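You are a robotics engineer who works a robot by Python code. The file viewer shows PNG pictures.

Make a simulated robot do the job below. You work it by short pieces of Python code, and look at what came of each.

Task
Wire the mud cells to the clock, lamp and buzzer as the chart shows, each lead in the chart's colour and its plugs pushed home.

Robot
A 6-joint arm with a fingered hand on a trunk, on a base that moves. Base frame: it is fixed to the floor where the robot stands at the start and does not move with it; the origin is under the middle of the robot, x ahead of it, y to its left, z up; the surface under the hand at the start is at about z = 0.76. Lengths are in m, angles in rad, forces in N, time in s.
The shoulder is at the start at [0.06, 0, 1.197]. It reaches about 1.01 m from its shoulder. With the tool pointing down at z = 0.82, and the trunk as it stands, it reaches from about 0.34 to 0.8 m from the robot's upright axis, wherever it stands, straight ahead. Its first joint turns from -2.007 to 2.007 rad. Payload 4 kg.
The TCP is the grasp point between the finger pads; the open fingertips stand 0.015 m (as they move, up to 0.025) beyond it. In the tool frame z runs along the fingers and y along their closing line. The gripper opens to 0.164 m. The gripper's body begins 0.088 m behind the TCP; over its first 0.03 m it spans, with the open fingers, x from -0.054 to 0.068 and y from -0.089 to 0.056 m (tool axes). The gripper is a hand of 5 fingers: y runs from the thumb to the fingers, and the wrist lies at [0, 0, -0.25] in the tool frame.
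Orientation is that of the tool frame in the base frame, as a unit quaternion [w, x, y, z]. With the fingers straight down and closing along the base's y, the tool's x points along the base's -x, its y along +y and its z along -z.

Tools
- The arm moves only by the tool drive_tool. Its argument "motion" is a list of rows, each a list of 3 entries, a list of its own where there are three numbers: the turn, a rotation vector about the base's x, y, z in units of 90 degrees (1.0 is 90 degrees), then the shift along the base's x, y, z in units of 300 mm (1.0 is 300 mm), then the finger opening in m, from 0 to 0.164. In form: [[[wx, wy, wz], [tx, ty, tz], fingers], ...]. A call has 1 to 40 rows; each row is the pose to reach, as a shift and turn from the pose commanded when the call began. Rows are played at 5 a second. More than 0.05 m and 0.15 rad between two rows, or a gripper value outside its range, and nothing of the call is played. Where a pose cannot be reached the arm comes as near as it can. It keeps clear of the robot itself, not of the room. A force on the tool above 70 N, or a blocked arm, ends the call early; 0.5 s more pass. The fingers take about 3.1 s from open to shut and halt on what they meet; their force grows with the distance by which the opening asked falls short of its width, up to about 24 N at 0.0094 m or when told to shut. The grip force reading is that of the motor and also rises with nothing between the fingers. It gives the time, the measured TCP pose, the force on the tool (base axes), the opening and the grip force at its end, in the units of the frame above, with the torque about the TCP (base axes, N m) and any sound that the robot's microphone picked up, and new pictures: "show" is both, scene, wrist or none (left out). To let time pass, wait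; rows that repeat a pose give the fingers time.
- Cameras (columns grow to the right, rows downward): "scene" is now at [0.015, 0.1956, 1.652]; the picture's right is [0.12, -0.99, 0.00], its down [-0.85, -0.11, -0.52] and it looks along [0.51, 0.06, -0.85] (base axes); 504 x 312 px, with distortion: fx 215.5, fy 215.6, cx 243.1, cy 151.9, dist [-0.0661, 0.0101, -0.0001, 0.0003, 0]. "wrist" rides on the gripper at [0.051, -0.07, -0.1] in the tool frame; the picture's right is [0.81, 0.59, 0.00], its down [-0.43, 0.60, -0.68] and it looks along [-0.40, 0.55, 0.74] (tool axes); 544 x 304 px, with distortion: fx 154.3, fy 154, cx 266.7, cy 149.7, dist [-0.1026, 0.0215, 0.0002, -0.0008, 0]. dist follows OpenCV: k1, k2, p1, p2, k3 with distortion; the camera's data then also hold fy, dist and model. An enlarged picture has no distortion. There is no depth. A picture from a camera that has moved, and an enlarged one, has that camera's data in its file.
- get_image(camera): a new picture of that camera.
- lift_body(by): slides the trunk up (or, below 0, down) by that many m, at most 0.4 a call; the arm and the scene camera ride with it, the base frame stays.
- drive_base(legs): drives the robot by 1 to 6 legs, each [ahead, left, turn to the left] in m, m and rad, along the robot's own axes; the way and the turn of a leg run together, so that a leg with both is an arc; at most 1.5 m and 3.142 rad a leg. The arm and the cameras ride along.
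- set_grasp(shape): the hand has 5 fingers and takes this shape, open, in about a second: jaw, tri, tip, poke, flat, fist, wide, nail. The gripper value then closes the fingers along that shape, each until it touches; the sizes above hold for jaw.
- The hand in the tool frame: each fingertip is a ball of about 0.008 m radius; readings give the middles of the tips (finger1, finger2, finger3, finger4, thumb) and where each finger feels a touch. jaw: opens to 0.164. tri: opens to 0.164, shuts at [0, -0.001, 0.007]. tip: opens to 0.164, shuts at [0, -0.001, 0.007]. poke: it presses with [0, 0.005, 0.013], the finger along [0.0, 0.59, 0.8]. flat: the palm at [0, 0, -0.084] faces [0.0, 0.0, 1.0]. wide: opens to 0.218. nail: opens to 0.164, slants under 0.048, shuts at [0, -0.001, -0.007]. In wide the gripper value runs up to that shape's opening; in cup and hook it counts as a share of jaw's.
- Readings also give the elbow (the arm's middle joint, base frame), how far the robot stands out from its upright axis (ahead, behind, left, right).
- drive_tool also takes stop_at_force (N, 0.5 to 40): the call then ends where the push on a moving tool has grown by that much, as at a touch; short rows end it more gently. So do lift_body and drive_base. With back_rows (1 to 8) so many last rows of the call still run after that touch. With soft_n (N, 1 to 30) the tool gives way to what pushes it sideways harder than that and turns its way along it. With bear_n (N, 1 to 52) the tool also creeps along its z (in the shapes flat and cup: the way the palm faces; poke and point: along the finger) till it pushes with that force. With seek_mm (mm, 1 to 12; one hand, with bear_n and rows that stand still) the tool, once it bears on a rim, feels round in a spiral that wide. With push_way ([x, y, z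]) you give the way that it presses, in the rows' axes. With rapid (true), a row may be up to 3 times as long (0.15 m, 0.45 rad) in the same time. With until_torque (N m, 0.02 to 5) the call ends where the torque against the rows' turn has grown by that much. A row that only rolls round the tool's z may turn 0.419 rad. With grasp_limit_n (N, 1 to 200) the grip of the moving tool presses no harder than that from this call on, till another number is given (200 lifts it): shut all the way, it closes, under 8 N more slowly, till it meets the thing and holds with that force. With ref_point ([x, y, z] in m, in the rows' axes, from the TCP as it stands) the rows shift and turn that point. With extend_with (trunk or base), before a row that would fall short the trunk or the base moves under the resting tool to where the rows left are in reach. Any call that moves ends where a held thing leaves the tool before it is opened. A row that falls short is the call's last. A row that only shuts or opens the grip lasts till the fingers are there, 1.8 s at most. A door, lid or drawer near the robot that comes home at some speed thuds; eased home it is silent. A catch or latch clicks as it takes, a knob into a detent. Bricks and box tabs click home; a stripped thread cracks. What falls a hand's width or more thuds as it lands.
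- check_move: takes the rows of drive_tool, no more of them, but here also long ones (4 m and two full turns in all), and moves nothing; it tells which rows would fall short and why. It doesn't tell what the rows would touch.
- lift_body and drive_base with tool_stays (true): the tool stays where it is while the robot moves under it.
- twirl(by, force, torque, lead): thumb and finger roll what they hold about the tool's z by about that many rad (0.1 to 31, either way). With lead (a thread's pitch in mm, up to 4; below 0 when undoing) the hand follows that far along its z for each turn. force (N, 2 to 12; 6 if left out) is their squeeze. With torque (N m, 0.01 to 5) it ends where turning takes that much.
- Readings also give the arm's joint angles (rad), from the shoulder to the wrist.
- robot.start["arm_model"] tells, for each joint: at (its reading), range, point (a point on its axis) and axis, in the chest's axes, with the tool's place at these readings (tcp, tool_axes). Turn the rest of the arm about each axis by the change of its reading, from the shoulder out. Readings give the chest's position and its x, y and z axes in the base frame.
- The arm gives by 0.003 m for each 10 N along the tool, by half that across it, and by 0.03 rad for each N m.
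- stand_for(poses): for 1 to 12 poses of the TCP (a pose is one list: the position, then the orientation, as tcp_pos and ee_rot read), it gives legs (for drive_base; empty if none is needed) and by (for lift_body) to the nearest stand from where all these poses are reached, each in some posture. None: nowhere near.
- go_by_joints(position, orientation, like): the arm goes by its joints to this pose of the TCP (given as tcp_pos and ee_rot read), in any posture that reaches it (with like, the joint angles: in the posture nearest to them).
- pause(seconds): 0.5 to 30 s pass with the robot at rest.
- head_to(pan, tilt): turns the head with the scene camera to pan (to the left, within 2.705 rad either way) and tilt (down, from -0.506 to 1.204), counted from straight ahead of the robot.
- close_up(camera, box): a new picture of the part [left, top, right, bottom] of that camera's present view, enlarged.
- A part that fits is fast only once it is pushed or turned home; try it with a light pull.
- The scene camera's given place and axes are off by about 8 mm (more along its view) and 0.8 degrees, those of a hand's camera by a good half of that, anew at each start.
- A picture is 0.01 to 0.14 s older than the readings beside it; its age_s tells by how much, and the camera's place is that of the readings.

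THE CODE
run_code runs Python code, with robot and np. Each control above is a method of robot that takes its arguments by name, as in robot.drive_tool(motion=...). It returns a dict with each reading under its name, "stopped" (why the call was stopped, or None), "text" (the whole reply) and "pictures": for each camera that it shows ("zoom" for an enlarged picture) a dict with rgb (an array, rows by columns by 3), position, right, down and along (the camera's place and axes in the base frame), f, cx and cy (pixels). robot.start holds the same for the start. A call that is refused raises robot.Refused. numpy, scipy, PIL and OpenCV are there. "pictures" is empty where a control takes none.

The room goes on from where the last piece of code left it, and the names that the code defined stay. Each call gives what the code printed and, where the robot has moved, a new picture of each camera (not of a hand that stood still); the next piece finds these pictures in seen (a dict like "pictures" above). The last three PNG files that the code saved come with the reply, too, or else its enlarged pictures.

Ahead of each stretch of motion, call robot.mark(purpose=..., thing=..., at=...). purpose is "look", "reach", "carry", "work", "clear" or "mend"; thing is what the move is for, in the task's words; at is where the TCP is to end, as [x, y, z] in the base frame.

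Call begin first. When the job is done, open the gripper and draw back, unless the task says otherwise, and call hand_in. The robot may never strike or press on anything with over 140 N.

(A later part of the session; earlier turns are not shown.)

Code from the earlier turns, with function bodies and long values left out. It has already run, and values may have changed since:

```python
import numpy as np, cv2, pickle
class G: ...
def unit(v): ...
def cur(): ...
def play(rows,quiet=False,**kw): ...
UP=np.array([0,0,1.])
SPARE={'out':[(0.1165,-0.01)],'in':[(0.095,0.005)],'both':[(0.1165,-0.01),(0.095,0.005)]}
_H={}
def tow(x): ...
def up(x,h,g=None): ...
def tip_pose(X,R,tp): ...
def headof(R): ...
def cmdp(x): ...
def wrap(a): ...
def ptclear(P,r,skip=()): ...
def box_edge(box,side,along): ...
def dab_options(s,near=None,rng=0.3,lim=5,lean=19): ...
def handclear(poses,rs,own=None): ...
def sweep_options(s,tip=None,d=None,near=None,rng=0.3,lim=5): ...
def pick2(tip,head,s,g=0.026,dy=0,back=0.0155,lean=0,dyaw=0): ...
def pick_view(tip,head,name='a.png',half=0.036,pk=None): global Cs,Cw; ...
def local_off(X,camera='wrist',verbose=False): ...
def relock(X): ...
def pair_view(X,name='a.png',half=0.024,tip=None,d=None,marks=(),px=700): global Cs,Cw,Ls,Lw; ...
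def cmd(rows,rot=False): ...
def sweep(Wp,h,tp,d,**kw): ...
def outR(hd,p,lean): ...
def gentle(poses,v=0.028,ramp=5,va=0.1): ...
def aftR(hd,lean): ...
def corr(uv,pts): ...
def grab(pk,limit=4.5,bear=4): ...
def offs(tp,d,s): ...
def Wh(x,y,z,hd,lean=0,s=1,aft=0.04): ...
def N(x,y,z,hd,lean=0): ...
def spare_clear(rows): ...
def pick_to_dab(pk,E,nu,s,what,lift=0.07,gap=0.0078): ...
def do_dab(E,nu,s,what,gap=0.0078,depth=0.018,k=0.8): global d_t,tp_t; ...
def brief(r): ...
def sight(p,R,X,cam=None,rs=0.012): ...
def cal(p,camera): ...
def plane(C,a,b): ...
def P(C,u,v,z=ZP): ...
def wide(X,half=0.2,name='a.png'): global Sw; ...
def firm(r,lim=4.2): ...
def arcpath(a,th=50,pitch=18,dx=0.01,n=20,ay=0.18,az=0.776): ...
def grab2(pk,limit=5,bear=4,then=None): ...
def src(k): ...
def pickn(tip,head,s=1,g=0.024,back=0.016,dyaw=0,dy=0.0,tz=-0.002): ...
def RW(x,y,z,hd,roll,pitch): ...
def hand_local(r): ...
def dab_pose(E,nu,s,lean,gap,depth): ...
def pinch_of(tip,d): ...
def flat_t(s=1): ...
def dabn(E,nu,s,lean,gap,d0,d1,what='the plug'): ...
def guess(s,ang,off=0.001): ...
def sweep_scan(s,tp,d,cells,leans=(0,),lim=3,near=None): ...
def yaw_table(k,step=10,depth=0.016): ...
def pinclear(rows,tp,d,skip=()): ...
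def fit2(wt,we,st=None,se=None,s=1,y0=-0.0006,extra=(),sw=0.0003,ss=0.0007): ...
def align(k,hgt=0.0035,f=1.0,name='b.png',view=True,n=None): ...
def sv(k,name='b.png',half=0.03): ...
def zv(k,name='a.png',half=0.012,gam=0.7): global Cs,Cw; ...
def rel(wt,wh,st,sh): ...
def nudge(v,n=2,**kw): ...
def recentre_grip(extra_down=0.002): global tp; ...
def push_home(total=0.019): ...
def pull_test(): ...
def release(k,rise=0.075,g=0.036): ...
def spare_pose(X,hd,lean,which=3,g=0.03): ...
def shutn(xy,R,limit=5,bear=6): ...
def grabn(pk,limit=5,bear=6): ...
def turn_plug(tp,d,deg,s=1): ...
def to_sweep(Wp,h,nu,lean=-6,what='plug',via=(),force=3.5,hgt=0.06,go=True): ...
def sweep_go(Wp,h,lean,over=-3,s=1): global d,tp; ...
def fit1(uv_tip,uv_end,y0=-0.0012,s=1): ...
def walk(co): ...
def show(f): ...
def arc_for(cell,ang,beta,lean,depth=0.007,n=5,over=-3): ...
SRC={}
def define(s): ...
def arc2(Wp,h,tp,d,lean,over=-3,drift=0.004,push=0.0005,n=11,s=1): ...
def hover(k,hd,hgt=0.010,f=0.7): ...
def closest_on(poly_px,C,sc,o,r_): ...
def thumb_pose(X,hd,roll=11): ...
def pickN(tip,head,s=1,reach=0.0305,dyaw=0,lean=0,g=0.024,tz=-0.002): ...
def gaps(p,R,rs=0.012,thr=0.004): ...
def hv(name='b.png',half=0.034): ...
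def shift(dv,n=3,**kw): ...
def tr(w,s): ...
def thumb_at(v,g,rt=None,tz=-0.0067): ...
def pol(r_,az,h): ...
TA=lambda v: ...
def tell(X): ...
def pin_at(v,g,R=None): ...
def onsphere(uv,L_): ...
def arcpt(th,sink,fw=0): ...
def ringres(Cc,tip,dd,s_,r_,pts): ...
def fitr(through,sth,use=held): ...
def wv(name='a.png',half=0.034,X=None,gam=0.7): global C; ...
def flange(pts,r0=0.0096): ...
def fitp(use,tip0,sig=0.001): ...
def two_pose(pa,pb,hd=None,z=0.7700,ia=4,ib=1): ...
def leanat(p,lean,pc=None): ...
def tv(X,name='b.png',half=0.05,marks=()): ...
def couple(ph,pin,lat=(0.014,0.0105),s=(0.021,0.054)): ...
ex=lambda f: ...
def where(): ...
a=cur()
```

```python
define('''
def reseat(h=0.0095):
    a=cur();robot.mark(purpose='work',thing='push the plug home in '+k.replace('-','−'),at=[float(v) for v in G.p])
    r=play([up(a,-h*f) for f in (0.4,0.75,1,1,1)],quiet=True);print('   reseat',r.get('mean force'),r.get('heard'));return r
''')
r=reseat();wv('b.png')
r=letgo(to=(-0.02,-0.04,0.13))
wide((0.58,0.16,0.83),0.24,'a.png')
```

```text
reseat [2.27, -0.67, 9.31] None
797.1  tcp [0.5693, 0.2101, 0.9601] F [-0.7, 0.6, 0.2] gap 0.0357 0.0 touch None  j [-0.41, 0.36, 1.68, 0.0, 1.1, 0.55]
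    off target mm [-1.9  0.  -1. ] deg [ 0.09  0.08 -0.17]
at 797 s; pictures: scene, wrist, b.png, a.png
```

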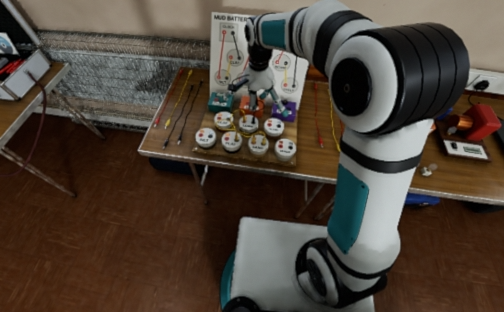

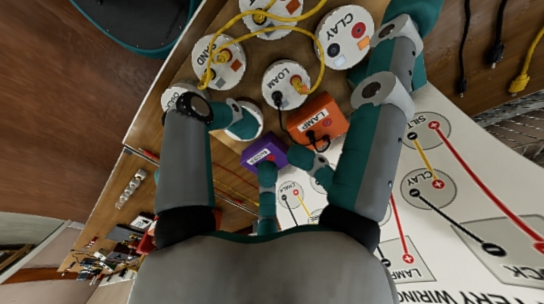

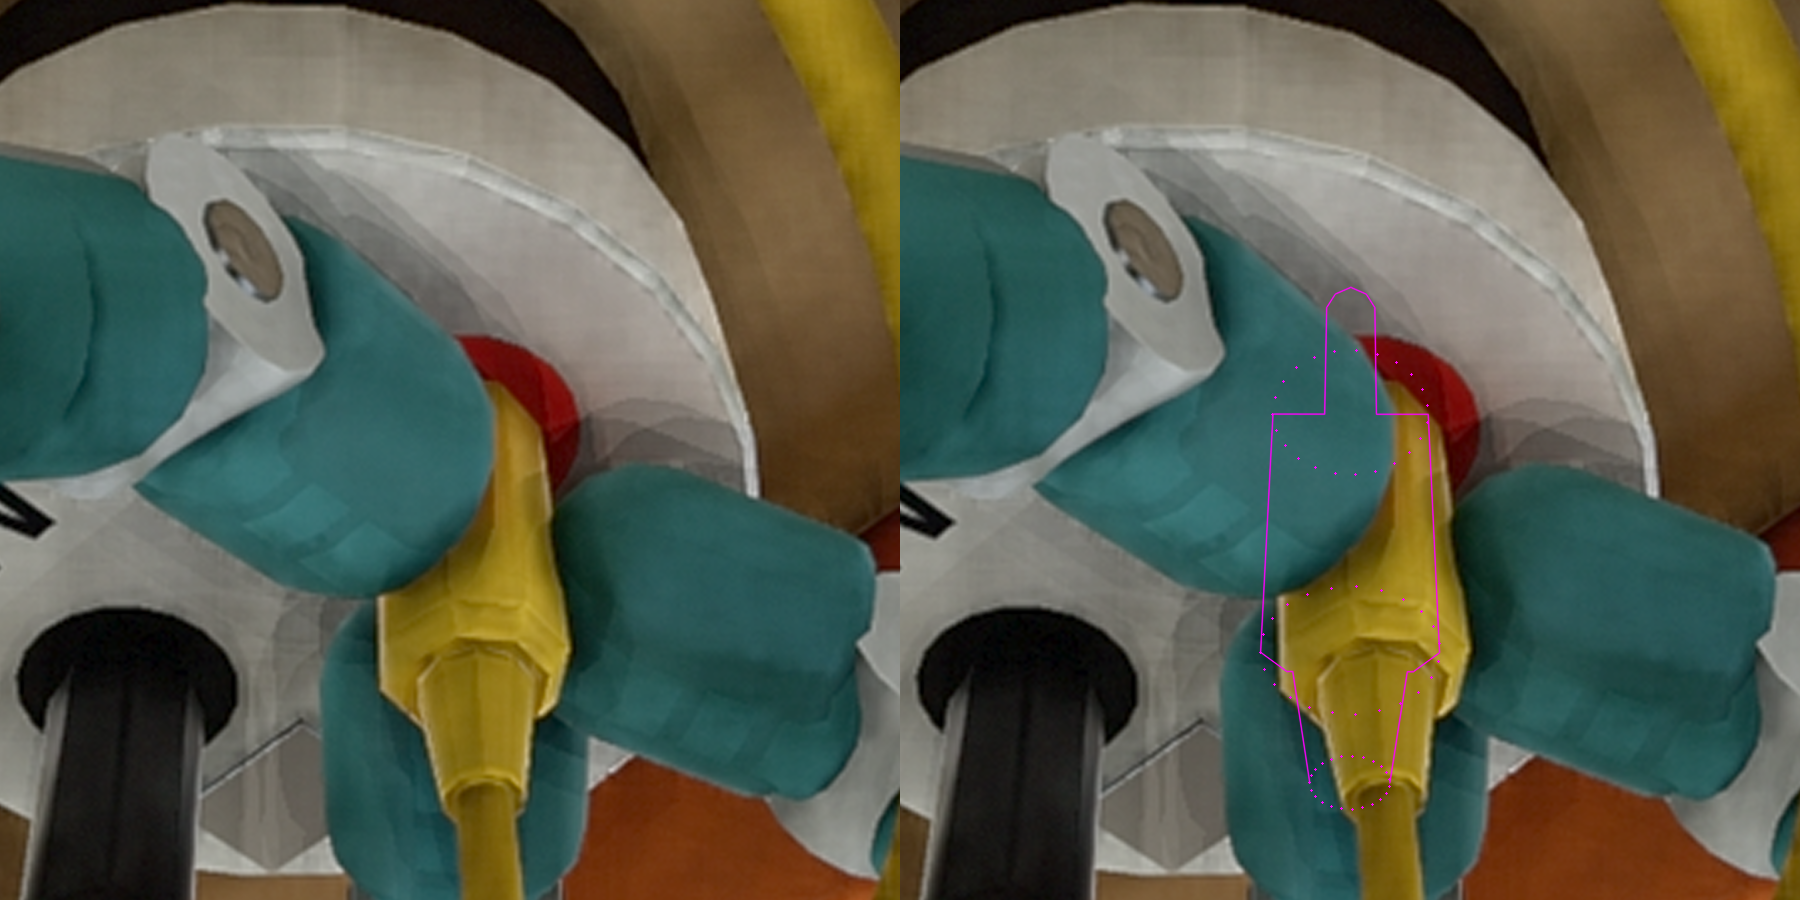

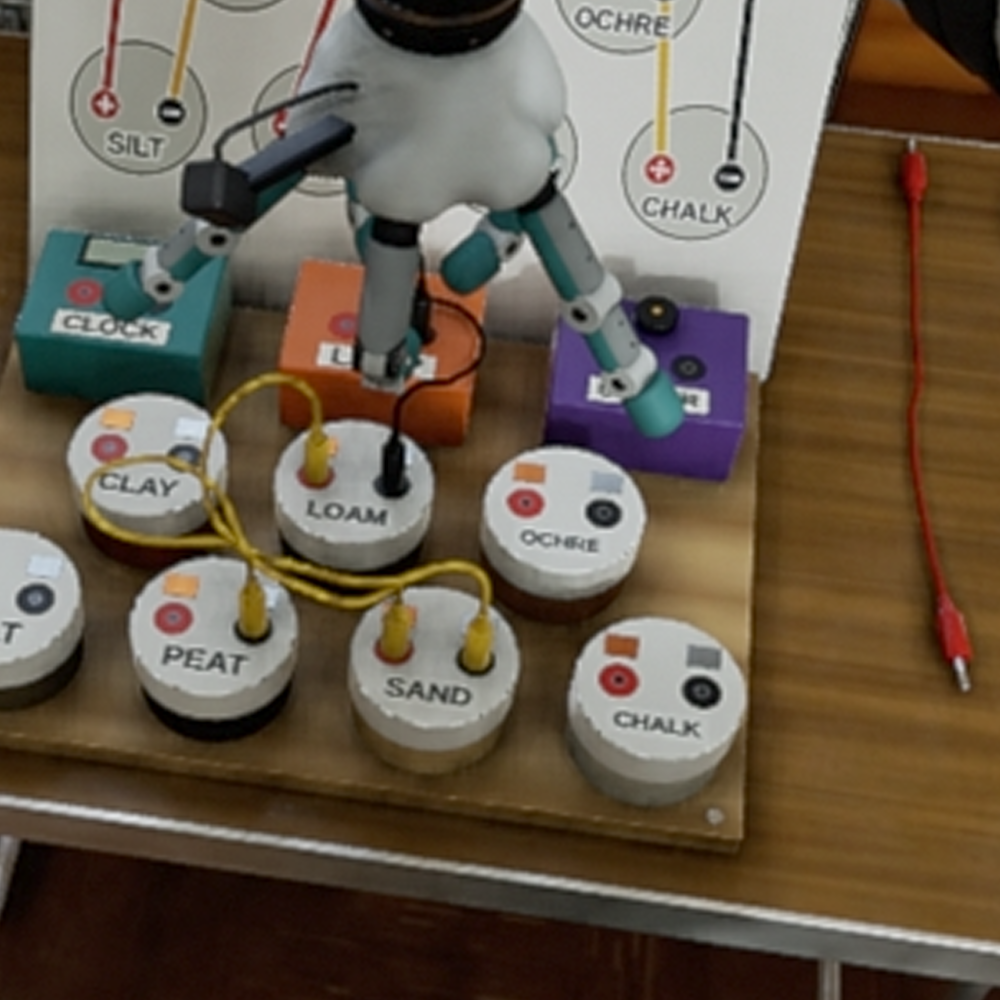

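```python
define('''
def hole_scan2(k,s,hps=range(-180,180,6),ang=43,lean=20,L=0.032,cam=None,need=1.5):
    """by the plug's heading: room for the hand from the slanted start to the pushed-home end; the head camera's sight of the hole"""
    H=SOCK[k];pc=np.array([0,-0.001,G.tz]);o=[]
    for hp in hps:
        P_=[];G.spare='now'
        for th,ln,dz in ((ang+lean,lean,-0.002),(76,lean*0.6,-0.003),(89,0,-0.003)):
            R=leanR(hp,s,ln);th=np.radians(th)
            P_.append((H+UP*dz+L*(-np.cos(th)*hvec(hp)+np.sin(th)*UP)-R.apply(pc),R,0))
        w=handclear(P_,0.012,None)
        if w[0]<need: continue
        G.spare='hard';best=(-99,)
        for ln in (0,3,-3,5,-5):
            R=leanR(hp,s,ln);w2=handclear([(H+UP*0.016-R.apply(pc),R,0)],0.012,None)
            if w2[0]>best[0]+0.5 and best[0]<0: best=w2+(ln,)
        G.spare='now';sg=sight(P_[0][0]+UP*0.004,P_[0][1],H+UP*0.003,cam=cam)[0]
        if best[0]>-1 or 'plug' not in best[1]: o.append('%d: %.0f(%s) end %.0f(%s,%+d) see %d'%(hp,w[0],w[1].replace('plug ','p'),best[0],best[1].replace('plug ','p'),best[3],sg))
    print(k,'s',s,'|',' | '.join(o))
''')
SPARE['hard']=[(0.094,0.004)];_H.clear()
for kk in ('BUZZER+','OCHRE+','OCHRE-','CHALK+'):
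    for s_ in (1,-1): hole_scan2(kk,s_)
wide((0.68,-0.1,0.77),0.27,'a.png')
```

```text
BUZZER+ s 1 | -114: 2(BUZZER) end 3(BUZZERtop,+0) see -8 | -60: 3(chart) end 0(LAMP,+3) see -4 | 12: 2(chart) end -4(chart,+3) see -5 | 18: 6(chart) end 0(OCHRE,+3) see -1 | 24: 6(LAMP) end 0(OCHRE,+3) see -2 | 108: 9(LAMP) end 2(BUZZERtop,+0) see 13 | 114: 7(OCHRE) end 3(BUZZERtop,+0) see 2
BUZZER+ s -1 | -138: 6(OCHRE) end 1(LAMP,+3) see 19 | -132: 8(BUZZERtop) end 0(LAMP,+3) see 18 | -126: 8(BUZZERtop) end 0(LAMP,+3) see 16 | -120: 3(pLAMP-) end 0(LAMP,+3) see 14 | -72: 2(BUZZER) end 2(BUZZERtop,+0) see -7 | -24: 5(BUZZER) end 0(OCHRE,+3) see -5 | -18: 3(chart) end -2(chart,+3) see 2 | 54: 2(chart) end 2(BUZZERtop,+0) see -1 | 60: 6(chart) end 2(BUZZERtop,+0) see -2 | 66: 8(LAMP) end 3(BUZZERtop,+0) see -2
OCHRE+ s 1 | -138: 2(pLAMP-) end 1(pLOAM-,+5) see -2 | -126: 4(pLAMP-) end 0(LAMP,+3) see -7 | -120: 11(pLOAM-) end 0(LAMP,+3) see -2 | -114: 12(OCHRE) end 1(LAMP,+3) see -4 | -108: 12(OCHRE) end 4(LAMP,+0) see -5 | -102: 13(OCHRE) end 1(LOAM,+3) see -6 | -96: 13(OCHRE) end 0(LOAM,+3) see -8 | -90: 11(pLOAM+) end 0(LOAM,+3) see -6 | 102: 3(LOAM) end 2(LOAM,+0) see 6
OCHRE+ s -1 | -150: 2(SAND) end -0(CHALK,+3) see 9 | -96: 8(pLOAM+) end 0(LOAM,+3) see -7 | -90: 14(OCHRE) end 0(LOAM,+3) see -7 | -84: 13(OCHRE) end 0(LOAM,+3) see -5 | -78: 12(OCHRE) end 2(LOAM,+0) see -5 | -72: 12(OCHRE) end 8(OCHRE,+0) see -5 | -66: 12(pLOAM-) end 3(SAND,+3) see -7 | -60: 8(pSAND+) end 0(SAND,+3) see -7 | 72: 3(LAMP) end 4(LAMP,+0) see -5
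OCHRE- s 1 | -150: 7(CHALK) end 0(BUZZER,+3) see 4 | -144: 14(BUZZER) end 0(BUZZER,+3) see -1 | -138: 15(OCHRE) end 2(BUZZER,+0) see -6 | -132: 15(OCHRE) end 8(OCHRE,+0) see -9 | -126: 15(OCHRE) end 6(LAMP,+0) see -4 | -120: 14(LAMP) end 2(LAMP,+3) see -3 | -114: 14(LAMP) end 1(LAMP,+3) see -4 | -108: 15(OCHRE) end 4(LAMP,+0) see -6 | -102: 15(OCHRE) end 8(OCHRE,+0) see -8 | -96: 15(LOAM) end 2(LOAM,+0) see -7 | -90: 10(pLOAM-) end 0(LOAM,+3) see -5 | 12: 5(BUZZER) end 0(CHALK,+3) see -6 | 18: 7(LAMP) end 0(CHALK,+3) see -3 | 36: 7(LAMP) end 0(CHALK,+3) see -5 | 42: 10(LOAM) end 0(CHALK,+3) see -7 | 90: 4(LOAM) end 3(LOAM,-3) see -1 | 96: 7(SAND) end 8(OCHRE,+0) see 4 | 144: 2(SAND) end -1(BUZZER,-3) see 3
OCHRE- s -1 | -174: 3(CHALK) end -0(BUZZER,+0) see -9 | -96: 8(pLOAM-) end 0(LOAM,+3) see -8 | -90: 15(LOAM) end 3(LOAM,+3) see -5 | -84: 15(OCHRE) end 8(OCHRE,+0) see -5 | -78: 15(SAND) end 0(SAND,+0) see -4 | -72: 14(SAND) end 0(SAND,+3) see -7 | -66: 9(pSAND+) end 0(SAND,+3) see -6 | -60: 7(pSAND+) end 0(SAND,+3) see -7 | -36: 2(BUZZER) end -1(BUZZER,+3) see -3 | 54: 2(BUZZER) end 6(LAMP,+0) see -3 | 60: 4(LAMP) end 2(LAMP,-3) see -4 | 72: 3(LAMP) end 4(LAMP,+0) see -5 | 78: 10(LAMP) end 8(OCHRE,+0) see -6 | 84: 6(LOAM) end 2(LOAM,+0) see -8 | 132: 8(LOAM) end 0(BUZZER,+3) see 3 | 138: 3(SAND) end -2(SAND,+3) see 8
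CHALK+ s 1 | -180: 15(CHALK) end 8(CHALK,+0) see -2 | -174: 15(CHALK) end 1(OCHRE,+0) see -4 | -168: 13(pSAND-) end 0(OCHRE,+3) see -4 | -162: 9(pSAND-) end 0(OCHRE,+3) see -1 | -138: 4(pSAND-) end 1(pSAND-,+5) see -8 | -132: 5(pSAND-) end 0(OCHRE,+3) see -4 | -126: 8(pSAND-) end 0(OCHRE,+3) see 0 | -120: 11(pSAND-) end 2(OCHRE,+3) see -2 | -114: 12(CHALK) end 6(OCHRE,+0) see -4 | -108: 12(CHALK) end 4(SAND,+0) see -5 | -102: 13(CHALK) end 1(SAND,+3) see -6 | -96: 13(CHALK) end 0(SAND,+3) see -7 | -90: 11(pSAND+) end 0(SAND,+3) see -8 | -60: 11(pSAND+) end 0(SAND,+3) see -5 | -54: 14(SAND) end 0(SAND,+3) see -4 | -48: 15(SAND) end 1(SAND,+3) see -4 | -42: 12(OCHRE) end 4(SAND,+0) see -5 | -36: 4(OCHRE) end 8(CHALK,+0) see -5 | 30: 2(SAND) end 5(OCHRE,+0) see -8 | 102: 2(SAND) end 2(SAND,+0) see 7 | 108: 10(SAND) end 8(CHALK,+0) see 8 | 114: 15(CHALK) end 8(CHALK,+0) see 6 | 120: 12(pSAND-) end 8(CHALK,+0) see -1 | 126: 7(pSAND-) end 4(pSAND-,+0) see -10 | 132: 2(pSAND-) end 1(pSAND-,-3) see -5 | 162: 3(pSAND-) end 6(pSAND-,+0) see -3 | 168: 8(pSAND-) end 8(CHALK,+0) see -5 | 174: 13(pSAND-) end 8(CHALK,+0) see -5
CHALK+ s -1 | -174: 2(pSAND-) end 0(pSAND-,+5) see -7 | -168: 4(pSAND-) end 0(OCHRE,+3) see -2 | -162: 6(pSAND-) end 0(OCHRE,+3) see -2 | -156: 10(pSAND-) end 1(OCHRE,+3) see 1 | -150: 14(pSAND-) end 5(OCHRE,+0) see 3 | -144: 15(CHALK) end 6(SAND,+0) see 3 | -138: 15(CHALK) end 2(SAND,+3) see 5 | -132: 14(SAND) end 0(SAND,+3) see 8 | -126: 14(pSAND+) end 0(SAND,+3) see 8 | -120: 3(pSAND+) end 0(SAND,+3) see 3 | -96: 8(pSAND+) end 0(SAND,+3) see -4 | -90: 14(CHALK) end 0(SAND,+3) see 0 | -84: 13(CHALK) end 0(SAND,+3) see -4 | -78: 12(CHALK) end 2(SAND,+0) see -7 | -72: 12(CHALK) end 8(CHALK,+0) see -5 | -66: 12(pSAND-) end 8(CHALK,+0) see -6 | -60: 9(pSAND-) end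 8(CHALK,+0) see -6 | -54: 6(pSAND-) end 4(pSAND-,+0) see -7 | -48: 4(pSAND-) end 1(pSAND-,+3) see -8 | -24: 8(pSAND-) end 1(pSAND-,+0) see -2 | -18: 11(pSAND-) end 6(pSAND-,+0) see 2 | -12: 15(CHALK) end 8(CHALK,+0) see 3 | -6: 15(CHALK) end 8(CHALK,+0) see 1 | 0: 13(OCHRE) end 8(CHALK,+0) see -1 | 6: 3(OCHRE) end 1(OCHRE,+0) see -3 | 72: 5(SAND) end 4(SAND,+0) see -7 | 150: 8(SAND) end 3(OCHRE,+0) see -2 | 156: 14(pSAND-) end 0(OCHRE,+3) see -5 | 162: 10(pSAND-) end 0(OCHRE,+3) see -5
at 797 s; pictures: a.png
```

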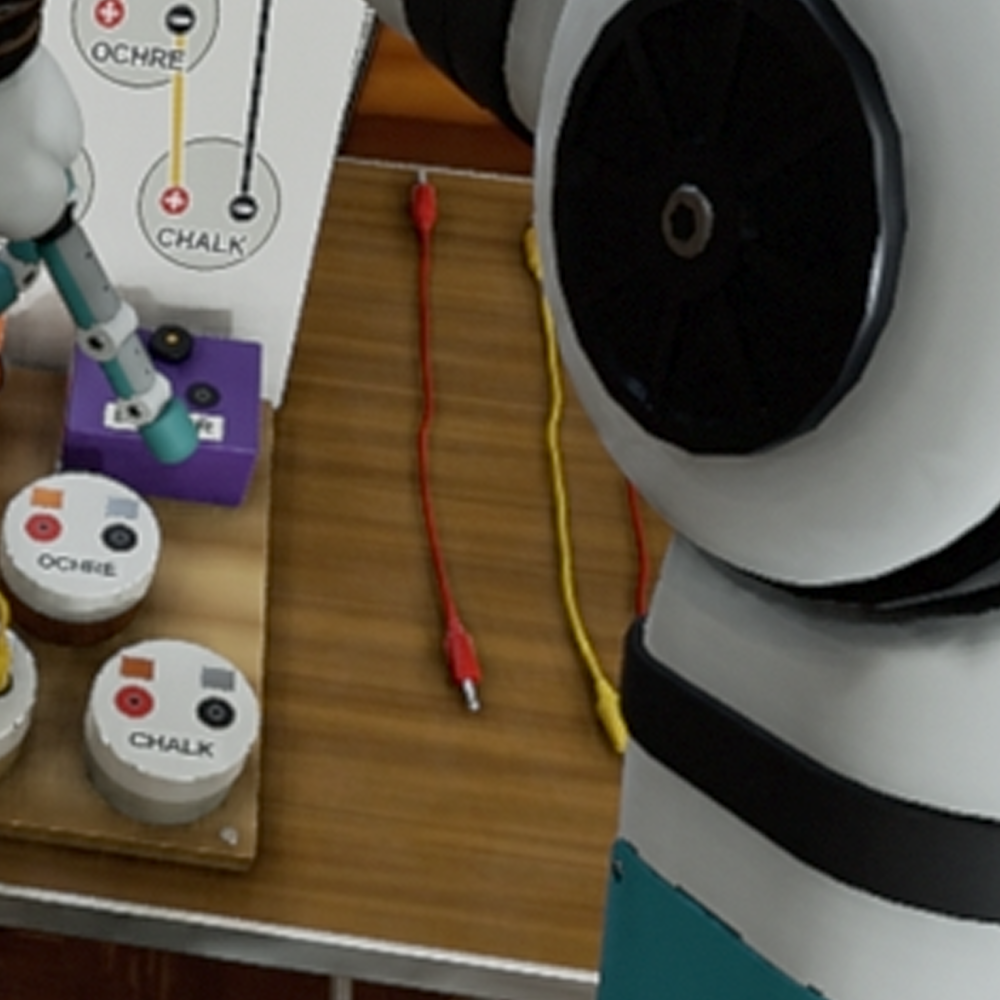

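```python
t_=P(Sw,474,712);e_=P(Sw,452,618);print(t_,e_)
define('''
def approach(tip,head,via,what,s=1,reach=0.0295,g=0.026,h=0.016,dyaw=0,vl=0.03,va=0.13,need=3):
    G.s=s;pk=pickN(np.array(tip,float),head,s=s,reach=reach,dyaw=dyaw,g=g,tz=G.tz)
    W=[cur()]+[(np.array(p_,float),downR(h_),g) for p_,h_ in via]+[up(pk,0.075),up(pk,0.04),up(pk,h)]
    pp=resample(smooth(W),vl=vl,va=va);G.spare='out';j=joints(pp);w=worst(pp,rs=0.021)
    print(len(pp),j['err'],j['step'],j['j6'],j['j7'],w,'| at the pick:',gaps(pk[0],pk[1],rs=0.021,thr=0.008).replace('table/','t/'))
    if j['err']>0.002 or w[0][0]<need or max(j['step'])>0.4: print('NOT MOVED');return None
    robot.mark(purpose='reach',thing=what,at=[float(v) for v in pk[0]])
    r=play(pp);tv(np.r_[(np.array(tip)-hvec(head)*0.028)[:2],0.767],half=0.045);return r
''')
u=unit(t_-e_);hd=np.degrees(np.arctan2(u[1],u[0]))%360;print(hd)
r=approach(t_,hd,[((0.56,0.10,0.965),115),((0.555,-0.03,0.93),165)],'red lead: first plug')
```

```text
[ 0.5418 -0.0777  0.7667] [ 0.5994 -0.0704  0.7667]
187.22270612622685
18 0.0 [0.05, 0.06, 0.04, 0.0, 0.06, 0.18] (np.float64(0.66), np.float64(1.09)) (np.float64(-1.84), np.float64(0.47)) [(16.0, 'table', 'tip1', 17), (54.5, 'board', 'fin2', 17), (67.5, 'BUZZER', 'fin2', 17), (67.9, 'CHALK', 'fin1', 17)] | at the pick: t/spare0 2.2,t/fin1 5.2,t/tip1 0.0,t/fin2 5.2,t/tip2 0.0,t/spare3 2.2,t/fin4 5.2,t/tip4 0.0
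801.0  tcp [0.57, -0.0729, 0.7768] F [-0.8, 0.5, -0.2] gap 0.0251 0.1 touch None  j [0.14, 0.56, 1.92, 0.0, 0.66, -1.83]
    off target mm [-0.9 -0.1 -0.4] deg [ 0.1   0.24 -0.11]
at 801 s; pictures: scene, wrist, b.png
```

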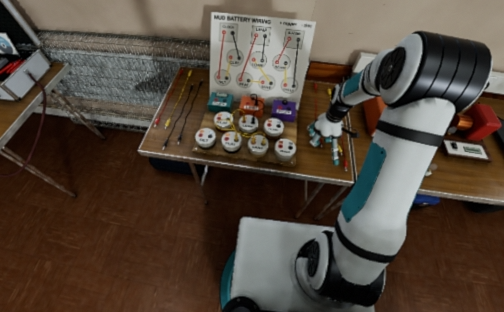

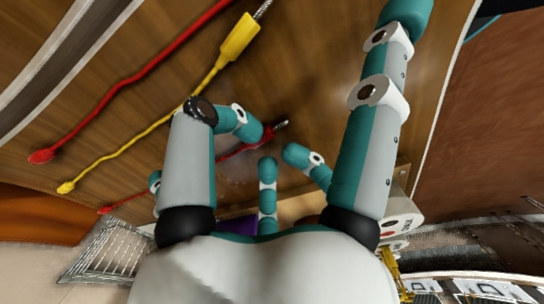

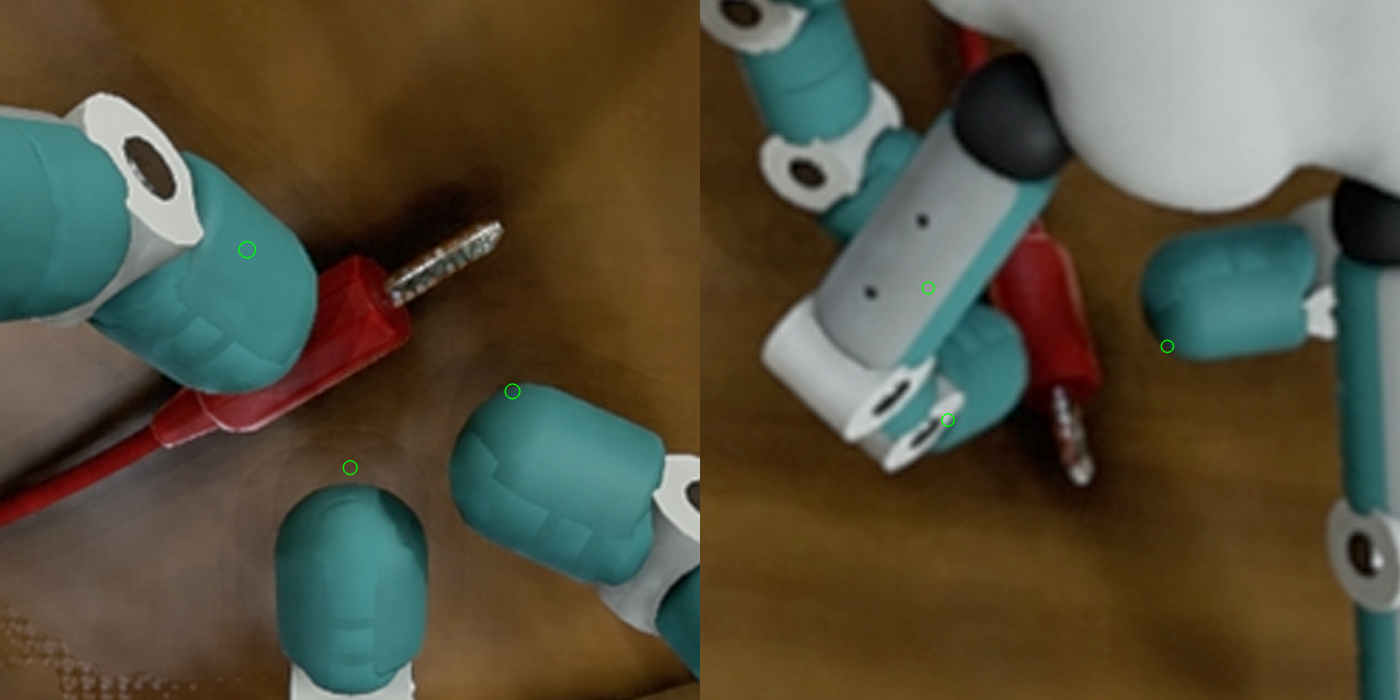

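```python
define('''
def take(wt,we,st=None,se=None,reach=0.0295,dyaw=0,lean=0):
    global tp,d
    Tt,Th=lying(wt,we,st,se)
    pk=pickN(Tt,Th,s=G.s,reach=reach,dyaw=dyaw,g=G.cg,tz=G.tz)
    if lean: pk=leanat(pk,lean)
    print('   shift',((pk[0]-G.p)*1000).round(1),'turn',round((headof(pk[1])-headof(G.R)+180)%360-180,1))
    good=grab4(pk,limit=5,bear=4.5)
    d=np.array([float(G.s),0,0]);tp=np.array([G.s*(reach+0.001),-0.0014,-0.005]);return good
''')
define('''
def to_rim(cell,nu,via,what,lean=20,dH=10,A=0.0215,ang=45,vl=0.026,E=None):
    G.dab=dict(cell=cell,nu=nu,lean=lean,dH=dH,ang=ang)
    DP=dab3(cell,nu,lean,ang=ang,A=A,dH=dH,E=E);pre=up(DP[0],0.004);a=cur()
    W=[a,up(a,0.02)]+[(np.array(p_,float),leanR(h_,G.s,l_),0.0) for p_,h_,l_ in via]+[up(pre,0.022),pre]
    pp=resample(smooth(W),vl=vl,va=0.11);G.spare='now'
    j=joints(pp+DP);w=worst(pp[1:],rs=0.012);pc=pinclear(pp[1:],tp,d);print(len(pp),j['err'],j['step'],j['j6'],j['j7'],w,pc,'| dab:',gaps(*DP[-1][:2]))
    if j['err']>0.002 or w[0][0]<1 or pc[0]<3 or max(j['step'])>0.4: print('NOT MOVED');return None
    robot.mark(purpose='carry',thing=what+' to a rim to tilt it',at=[float(v) for v in pre[0]])
    r=play(pp,grasp_limit_n=4.5);rimview();return r
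''')
define('''
def rimview():
    cell,nu=G.dab['cell'],G.dab['nu']
    X=tow(tp-d*0.03);Lw=bright(look('wrist',X,0.05),0.7)
    global C
    C=crop(Lw,X,0.045,900);im=outline(C,tow(tp),G.R.apply(d))
    if cell in CELLS:
        for x in (-45,-30,-15,0,15,30,45): mark(im,C,mid(cell)+G.ow+hvec(nu+x)*0.0385-UP*0.0015)
    save(im,'b.png')
''')
k='OCHRE+'
good=take((503,228),(155,437),(1087,487),None)
if good:
    r=to_rim('CHALK',159,[((0.50,-0.082,0.815),186,0),((0.435,-0.07,0.84),180,3),((0.428,0.02,0.86),173,10)],'red lead: first plug')
    wide((0.6,0.0,0.78),0.25,'a.png')
```

```text
{'wt': [0.5452, -0.0808, 0.7664], 'we': [0.6007, -0.0737, 0.7664], 'st': [0.5441, -0.0785, 0.7664]}
tip [ 0.5455 -0.0808  0.7664] head -172.7 length 0.0559
   shift [  4.6  -2.9 -15.6] turn 0.2
   pressed [0.7674 0.7686 0.7676] [-0.34, 0.49, 2.03] [None, [0.0118, 0.017, 0.0006], [-0.0121, 0.0166, 0.0006], None, [-0.0001, -0.0212, 0.001]]
   shut 804.0 gap 0.0106 4.8 z [0.7681 0.7676 0.7682 0.7722 0.7689] [None, [0.008, 0.0097, -0.002], [-0.0084, 0.0086, -0.003], None, [0.0, -0.0086, -0.0039]] [-0.22, 0.22, 4.41]
   eased 805.5 gap 0.0134 force 5.0 [[0.0063, 0.0053, -0.0087], [-0.008, 0.0053, -0.0083], [0.0001, -0.0066, -0.0083]] GOOD
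16 0.0 [0.09, 0.08, 0.08, 0.22, 0.06, 0.32] (np.float64(0.22), np.float64(0.68)) (np.float64(-1.85), np.float64(-0.01)) [(8.2, 'CHALK', 'tip2', 14), (25.9, 'plug SAND-', 'fin2', 14), (27.6, 'SAND', 'fin2', 14), (28.4, 'table', 'spare0', 0)] (23.0, 'CHALK', 14) | dab: CHALK/fin2 0.2,CHALK/tip2 -0.7,CHALK/spare3 1.7,CHALK/tip4 3.5
809.0  tcp [0.4354, 0.0986, 0.8133] F [0.9, 0.1, 0.6] gap 0.013 4.0 touch [None, [0.0084, 0.0055, -0.0086], [-0.0087, 0.0051, -0.0081], None, [-0.0006, -0.007, -0.0088]]  j [-0.41, 0.12, 2.55, -0.8, 0.27, -0.22]
    off target mm [ 0.3  0.2 -2. ] deg [ 0.14  0.32 -0.17]
at 809 s; pictures: scene, wrist, b.png, a.png
```

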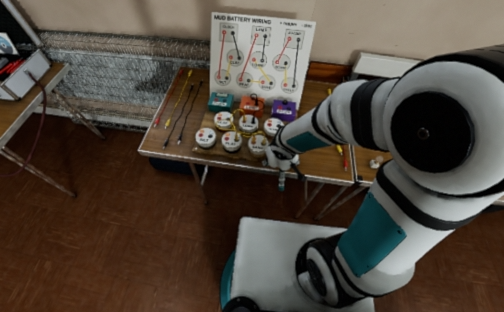

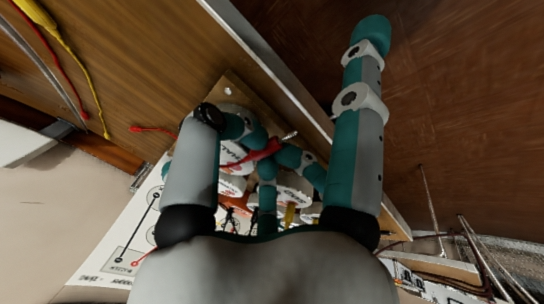

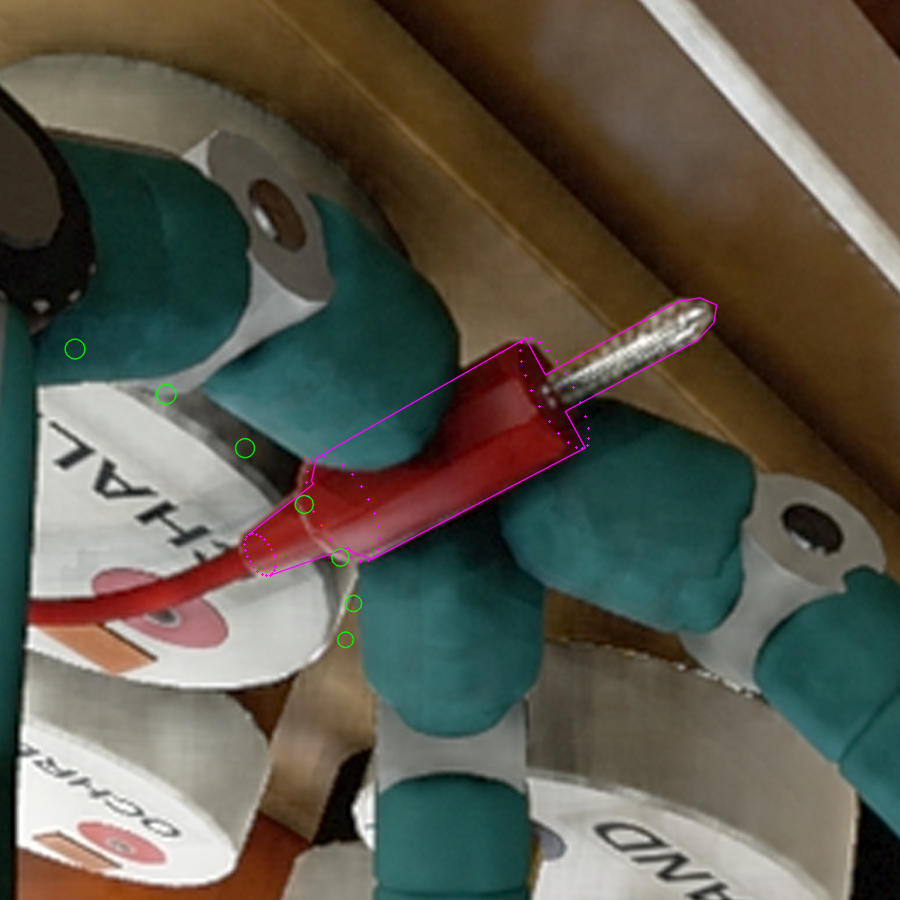

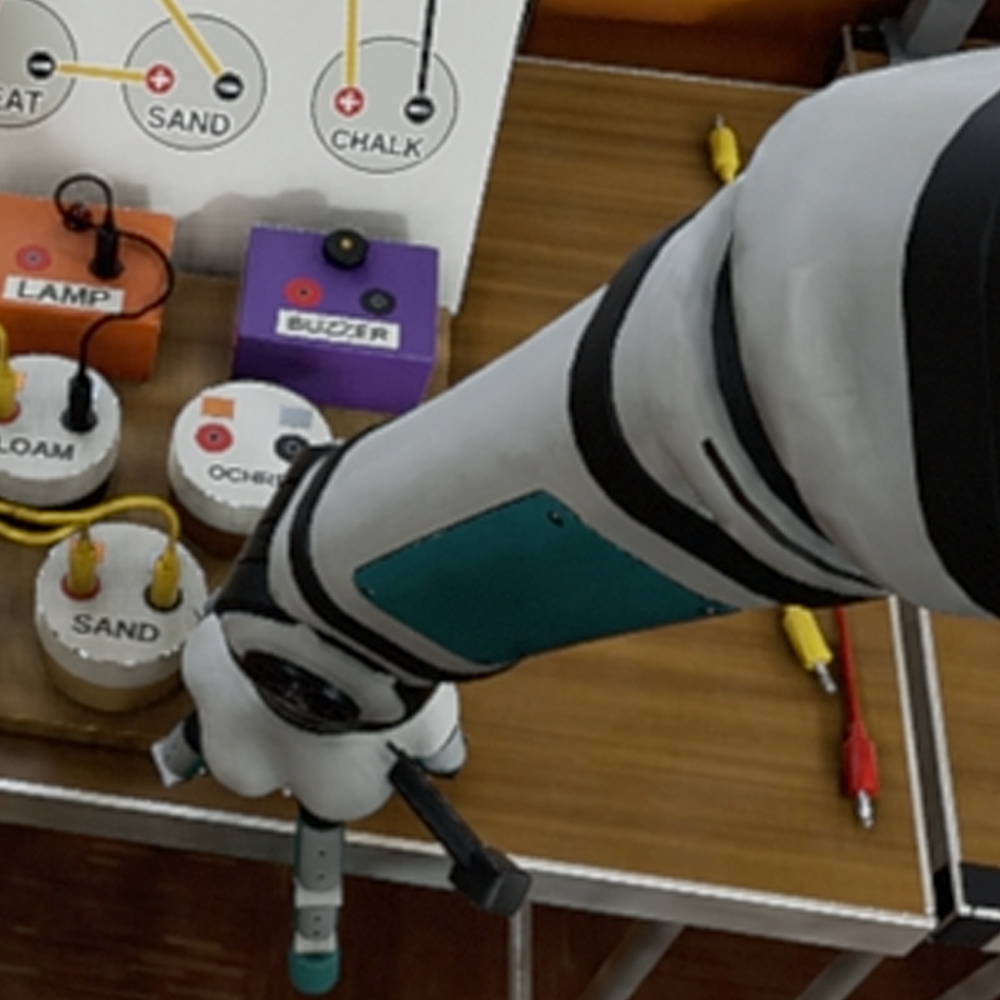

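```python
for f in ['dab3','to_rim','rimview','pivot_rows','pin_at','fit1','fitw','hole_scan2','press','pull3','reseat','letgo','where','shut_on','play','cmd']:
    try:
        show(globals()[f])
    except Exception as ex:
        print(f,ex)
print(G.dab, G.p, G.g if hasattr(G,'g') else None)
print([a for a in dir(G) if not a.startswith('_')])
```

```text
UP*0.0015))); >L348; L498: L502: save(im,'b.png'); return

def pivot_rows (e, th1=89, push=0.0012, step=5.0, dyaw=0, hold=4, last=-0.0033) : w=G.R.apply(d); u=unit((w*(1, 1, 0))); a=cur(); pc=pinch_of(tp,d); th0=np.degrees(np.arcsin(-w[2])); rho=(np.linalg.norm((tp-pc))-0.0013); MAKE_FUNCTION; SET_FUNCTION_ATTRIBUTE; ax=<code>; z0=(np.interp(th0,(40, 50, 60, 70),(0.0, -0.0006, -0.0015, -0.0022))-(push*np.sin(np.radians(th0)))); MAKE_FUNCTION; SET_FUNCTION_ATTRIBUTE; tipat=<code>; c0=(a[0]+a[1].apply(pc)); t1=tipat(th0); m=((-u*0.0002)+(UP*0.0014)); Ry=(Rot.from_rotvec((UP*np.radians(dyaw)))*a[1]); pe=(tp-(d*0.0013)); if_false (e[2](>)0.0035)>L790; >L792; L790: L792: xs=([]+[m,((m+t1)/2),t1,t1]); L830: for []; x=it; append (((a[0]+x)-e),a[1],0.0); >L830; L874: ent=xs; x=[((e+m)/2)]; Rv=((downR((headof(G.R)+dyaw))*G.R.inv())*a[1]); sl=Slerp([0,1],Rot.concatenate([a[1],Rv])); arc=[]; L1256: for np.linspace(th0,th1,(max(2,int(np.ceil(((th1-th0)/step))))+1))[1:]; t=it; R=sl(float(np.clip((((t-th0)-hold)/((th1-th0)-hold)),0,1))); arc.append((((((c0+tipat(t))-e)-(rho*(ax(t)-ax(th0))))-R.apply(pc)),R,0.0)); >L1256; L1510: return (ent,arc); (u); x=(last,push,th0,u,z0)

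def pin_at (v, g, R=None) : if_true R>L44; R; L44: R=cur()[1]; return (((Hc+(np.array(v)/1000))-R.apply((0, -0.0012, -0.0076))),R,g)

def fit1 (uv_tip, uv_end, y0=-0.0012, s=1) : L22: for []; uv=it; append ray(*[Cw]+uv,**); >L22; L64: uv=(uv_tip,uv_end); rs=?; L90: for []; U=it; o=U0; dr=U1; append (totool(o),G.R.inv().apply(dr)); >L90; L216: dr=rs; o=?; rs=?; MAKE_FUNCTION; SET_FUNCTION_ATTRIBUTE; f=<code>; x=least_squares(f,[0.125,0.12],x_scale=0.001).x; a=(rs[0][0]+(rs[0][1]*x[0])); b=(rs[1][0]+(rs[1][1]*x[1])); dd=unit((a-b)); q=pinch_of(a,dd); print('tip',a.round(4),'len',np.linalg.norm((a-b)).round(4),'down',np.degrees(np.arctan2(dd[2],(s*dd[0]))).round(1),'side',np.degrees(np.arcsin(dd[1])).round(1),'pinch',q.round(4),'to tip',np.linalg.norm((a-q)).round(4),'offs',offs(a,dd,s)); return (a,dd); (rs,y0); uv=?

def fitw (tip_px, end_px, y0=-0.0012) : keep=Cw; Cw=C; Cw=keep; return fit1(tip_px,end_px,y0,s=G.s); PUSH_EXC_INFO; Cw=keep

def hole_scan2 (k, s, hps=range(-180, 180, 6), ang=43, lean=20, L=0.032, cam=None, need=1.5) : H=SOCK[k]; pc=np.array([0,-0.001,G.tz]); o=[]; L104: for hps; hp=it; P_=[]; G.spare='now'; L170: for (((ang+lean),lean,-0.002),(76,(lean*0.6),-0.003),(89, 0, -0.003)); U=it; th=U0; ln=U1; dz=U2; R=leanR(hp,s,ln); th=np.radians(th); P_.append(((((H+(UP*dz))+(L*((-np.cos(th)*hvec(hp))+(np.sin(th)*UP))))-R.apply(pc)),R,0)); >L170; L482: w=handclear(P_,0.012,None); if_false (w[0](<)need)>L534; >L104; L534: G.spare='hard'; best=(-99,); L564: for (0, 3, -3, 5, -5); ln=it; R=leanR(hp,s,ln); w2=handclear([(((H+(UP*0.016))-R.apply(pc)),R,0)],0.012,None); if_true (w2[0](>)(best[0]+0.5))>L718; >L564; L718: if_true (best[0](<)0)>L740; >L564; L740: best=(w2+(ln)); >L564; L756: G.spare='now'; sg=sight((P_[0][0]+(UP*0.004)),P_[0][1],(H+(UP*0.003)),cam=cam)[0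]; if_true (best[0](>)-1)>L918; if_true ('plug' not in best[1])>L918; >L104; L918: o.append(('%d: %.0f(%s) end %.0f(%s,%+d) see %d'%(hp,w[0],w[1].replace('plug ','p'),best[0],best[1].replace('plug ','p'),best[3],sg))); >L104; L1072: print(k,'s',s,'|',' | '.join(o)); return

def press (depth=0.017, lean=0, grip=20, stop=16, side=(0, 0, 0)) : a=cur(); pc=np.array([0,-0.0012,G.tz]); c=(a[0]+a[1].apply(pc)); h=headof(G.R); rows=[(a[0],a[1],0.0)]; n=int(np.ceil((depth/0.0022))); L344: for np.linspace(0,1,(n+1))[1:]; u=it; R=(Rot.from_rotvec((np.cross(UP,hvec(h))*np.radians((lean*min(1,(1.6*u))))))*a[1]); rows.append(((((c-((UP*depth)*u))+(np.array(side)*min(1,(3*u))))-R.apply(pc)),R,0.0)); >L344; L728: L838: for []; v=it; append float(v); >L838; L870: v=rows[-1][0]; ?(purpose=robot.mark,thing='work',at=('push the plug home in '+k.replace('-','−'))); r=play((rows+[rows[-1]]),grasp_limit_n=grip,stop_at_force=stop); print('   tips over the socket',((tow(G.tips)[(slice(None,None),2)]-0.821)*1000).round(1),r.get('mean force')); return r; v=?

def pull3 (want=2.0, first=0.4, rise=0.0028) : if_true G.r.get('mean force')>L114; G.r.get('mean force'); L114: F=G.r['force'][2]; tot=0; h=max(0.0015,((F*first)/1000)); log=[]; L306: for []; v=it; append float(v); >L306; L338: v=(G.p+(UP*0.002)); ?(purpose=robot.mark,thing='work',at=('light pull on the plug in '+k.replace('-','−'))); z0=(G.p[2]+(max(0,F)*0.0001)); L444: for range(5); i=it; a=cur(); if_false (h(>)0.003)>L524; >L526; L524: L526: r=[up(a,(h*0.55))](([]+([up(a,h)]*3)),quiet=True); tot=(tot+=h); if_false r.get('mean force')>L632; >L646; L632: L646: f=r['force'][2]; log.append((round((tot*1000),1),round(f,1),round((float((G.p[2]-z0))*1000),1))); if_true (f(<)-want)>L882; if_false ((G.p[2]-z0)(>)rise)>L886; L882: r['mean force'][2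]; >L976; L886: h=float(np.clip((((f+want)+0.4)*0.0005),0.001,0.003)); >L444; L972: play; L976: print('   pull (up, Fz, rose)',log,r.get('heard')); return f; v=?

def reseat (h=0.0095) : a=cur(); L144: for []; v=it; append float(v); >L144; L176: v=G.p; ?(purpose=robot.mark,thing='work',at=('push the plug home in '+k.replace('-','−'))); L214: for []; f=it; append up(a,(-h*f)); >L214; L254: f=(0.4, 0.75, 1, 1, 1); r=?(play,quiet=True); print('   reseat',r.get('mean force'),r.get('heard')); return r; v=?

def letgo (to=(0, 0, 0.095), g=0.036, hd=None) : a=cur(); F=max(0,G.r['force'][2]); a=((a[0]+((UP*F)*0.0004)),a[1],0.0); if_not_none hd>L260; >L262; L260: L262: b=(downR,headof(G.R)(hd),g); L376: for []; v=it; append float(v); >L376; L408: v=b[0]; (a[0]+np.array(to,float))(purpose=robot.mark,thing='clear',at=('plug in '+k.replace('-','−'))); rows=([a,(a[0],a[1],0.026)]+resample(smooth([(a[0],a[1],0.026),((a[0]+(UP*0.05)),a[1],g),b]),vl=0.025)); r=play(rows,grasp_limit_n=200); if_false (k not in G.done)>L686; G.done.append(k); L686: return r; v=?

def where () : s_=((totool(pa_)[2]-G.tz)/-G.R.inv().apply(ax)[2]); q=totool((pa_+(ax*s_))); print('axis at the tips (tool)',(q*1000).round(1),'reach',round((s_*1000),1)); return (q,s_)

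def shut_on (q, grip=8) : if_false (q[1](>)-0.001)>L116; >L130; L116: L130: dv=q[0]([min((q[1]+0.001),0.002),(q[1]+0.001),0]); a=cur(); c=(tow(np.array([0,-0.001,G.tz]))+dv); p=(a[0]+dv); r=play([(p,a[1],a[2]),(p,a[1],0.0),(p,a[1],0.0)],grasp_limit_n=grip); if_true r.get('touch')>L400; r.get('touch'); L400: t=([None]*5); MAKE_FUNCTION; SET_FUNCTION_ATTRIBUTE; if_true <code>((1, 2, 4)())>L478; print('NOT THREE'); return False; L478: m=np.r_[((Hh-c)[:2],0)]; print('   to the axis',(m*1000).round(1)); L626: for []; U=it; f=U0; z=U1; append (((p+(m*f))-(UP*z)),a[1],0.0); >L626; L686: z=((0.4, 0.0004), (0.8, 0.001), (1, 0.002), (1, 0.003), (1, 0.003)); f=play; r=all((t),stop_at_force=8); if_true r.get('touch')>L762; r.get('touch'); L762: t=([None]*5); MAKE_FUNCTION; SET_FUNCTION_ATTRIBUTE; return <code>((1, 2, 4)()); all; z=(t); f=G.R.apply

def play (rows, quiet=False, **kw) : rows=fixgrip(rows); L68: for range(0,len(rows),40); i=it; part=rows[i:(i+40)]; r=upd(robot.drive_tool(*(),**{'motion',torows(part)}|kw)); G.cg=part[-1][2]; if_true r['stopped']>L250; if_true ('bear_n' in kw)>L250; if_false ('soft_n' in kw)>L382; L250: G.cpos=G.p.copy(); G.cRt=G.R; >L480; L382: G.cpos=part[-1][0].copy(); G.cRt=part[-1][1]; L480: if_true r['stopped']>L504; >L68; L504: >L512; L508: L512: if_true quiet>L854; brief(r); print('    off target mm',np.round(((G.p-part[-1][0])*1000),1),'deg',np.round(np.degrees((G.R*part[-1][1].inv()).as_rotvec()),2)); L854: return r

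def cmd (rows, rot=False) : e=(G.p-G.cpos); eR=(G.R*G.cRt.inv()).inv(); L208: for []; U=it; p=U0; R=U1; g=U2; if_false rot>L248; >L250; L248: L250: append ((eR*R),R,g); >L208; L260: (p-e); g=~; R=rows; p=?; return ?; g=?; R=?; p=?

{'cell': 'CHALK', 'nu': 159, 'lean': 20, 'dH': 10, 'ang': 45} [0.4354 0.0986 0.8133] None
['C', 'R', 'cR', 'cRt', 'cg', 'cp', 'cpos', 'dab', 'done', 'e', 'fun', 'mlog', 'os', 'ow', 'p', 'path', 'q', 'r', 's', 'scam', 'shot', 'spare', 'tips', 'tz', 'xs', 'xw', 'zt']
at 809 s; pictures: none, as the robot has not moved
```

```python
for f in ['dab3','to_rim','rimview']:
    if f in SRC: print(SRC[f])
    else: show(globals()[f])
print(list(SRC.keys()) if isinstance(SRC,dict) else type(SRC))
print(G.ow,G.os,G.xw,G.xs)
```

```text
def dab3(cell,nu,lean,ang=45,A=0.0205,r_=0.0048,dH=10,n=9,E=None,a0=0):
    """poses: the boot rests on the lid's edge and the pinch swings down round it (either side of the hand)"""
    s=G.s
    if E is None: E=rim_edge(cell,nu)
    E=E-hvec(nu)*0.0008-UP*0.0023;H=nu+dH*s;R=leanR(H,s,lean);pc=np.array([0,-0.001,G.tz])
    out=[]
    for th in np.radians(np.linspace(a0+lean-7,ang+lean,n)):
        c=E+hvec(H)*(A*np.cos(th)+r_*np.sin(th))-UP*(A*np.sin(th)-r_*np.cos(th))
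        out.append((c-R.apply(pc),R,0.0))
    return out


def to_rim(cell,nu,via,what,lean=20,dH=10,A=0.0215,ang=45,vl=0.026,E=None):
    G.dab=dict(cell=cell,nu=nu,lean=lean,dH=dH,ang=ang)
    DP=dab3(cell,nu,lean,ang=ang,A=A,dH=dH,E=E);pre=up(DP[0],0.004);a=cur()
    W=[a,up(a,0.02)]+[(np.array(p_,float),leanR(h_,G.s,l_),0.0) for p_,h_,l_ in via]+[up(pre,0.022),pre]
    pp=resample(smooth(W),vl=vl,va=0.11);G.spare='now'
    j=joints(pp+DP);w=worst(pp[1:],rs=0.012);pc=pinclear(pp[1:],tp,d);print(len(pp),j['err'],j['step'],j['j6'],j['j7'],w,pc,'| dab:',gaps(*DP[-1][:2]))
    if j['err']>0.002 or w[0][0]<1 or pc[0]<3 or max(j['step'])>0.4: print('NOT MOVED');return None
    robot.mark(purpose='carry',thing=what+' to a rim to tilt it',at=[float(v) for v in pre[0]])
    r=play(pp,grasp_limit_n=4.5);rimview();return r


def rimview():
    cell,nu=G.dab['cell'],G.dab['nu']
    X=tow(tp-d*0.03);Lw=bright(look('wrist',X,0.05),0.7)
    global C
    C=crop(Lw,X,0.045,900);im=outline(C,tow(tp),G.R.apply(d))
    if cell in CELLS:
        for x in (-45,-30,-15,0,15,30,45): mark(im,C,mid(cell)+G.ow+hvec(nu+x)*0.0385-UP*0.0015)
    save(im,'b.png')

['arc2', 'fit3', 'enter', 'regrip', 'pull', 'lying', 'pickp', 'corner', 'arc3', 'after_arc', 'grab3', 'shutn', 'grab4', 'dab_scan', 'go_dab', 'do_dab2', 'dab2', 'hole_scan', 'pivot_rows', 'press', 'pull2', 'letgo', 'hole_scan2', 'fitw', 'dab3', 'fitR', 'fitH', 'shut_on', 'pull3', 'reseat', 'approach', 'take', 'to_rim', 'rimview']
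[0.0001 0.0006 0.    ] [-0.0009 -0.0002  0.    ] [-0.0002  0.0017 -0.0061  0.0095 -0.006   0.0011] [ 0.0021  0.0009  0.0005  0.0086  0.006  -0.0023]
at 809 s; pictures: none, as the robot has not moved
```

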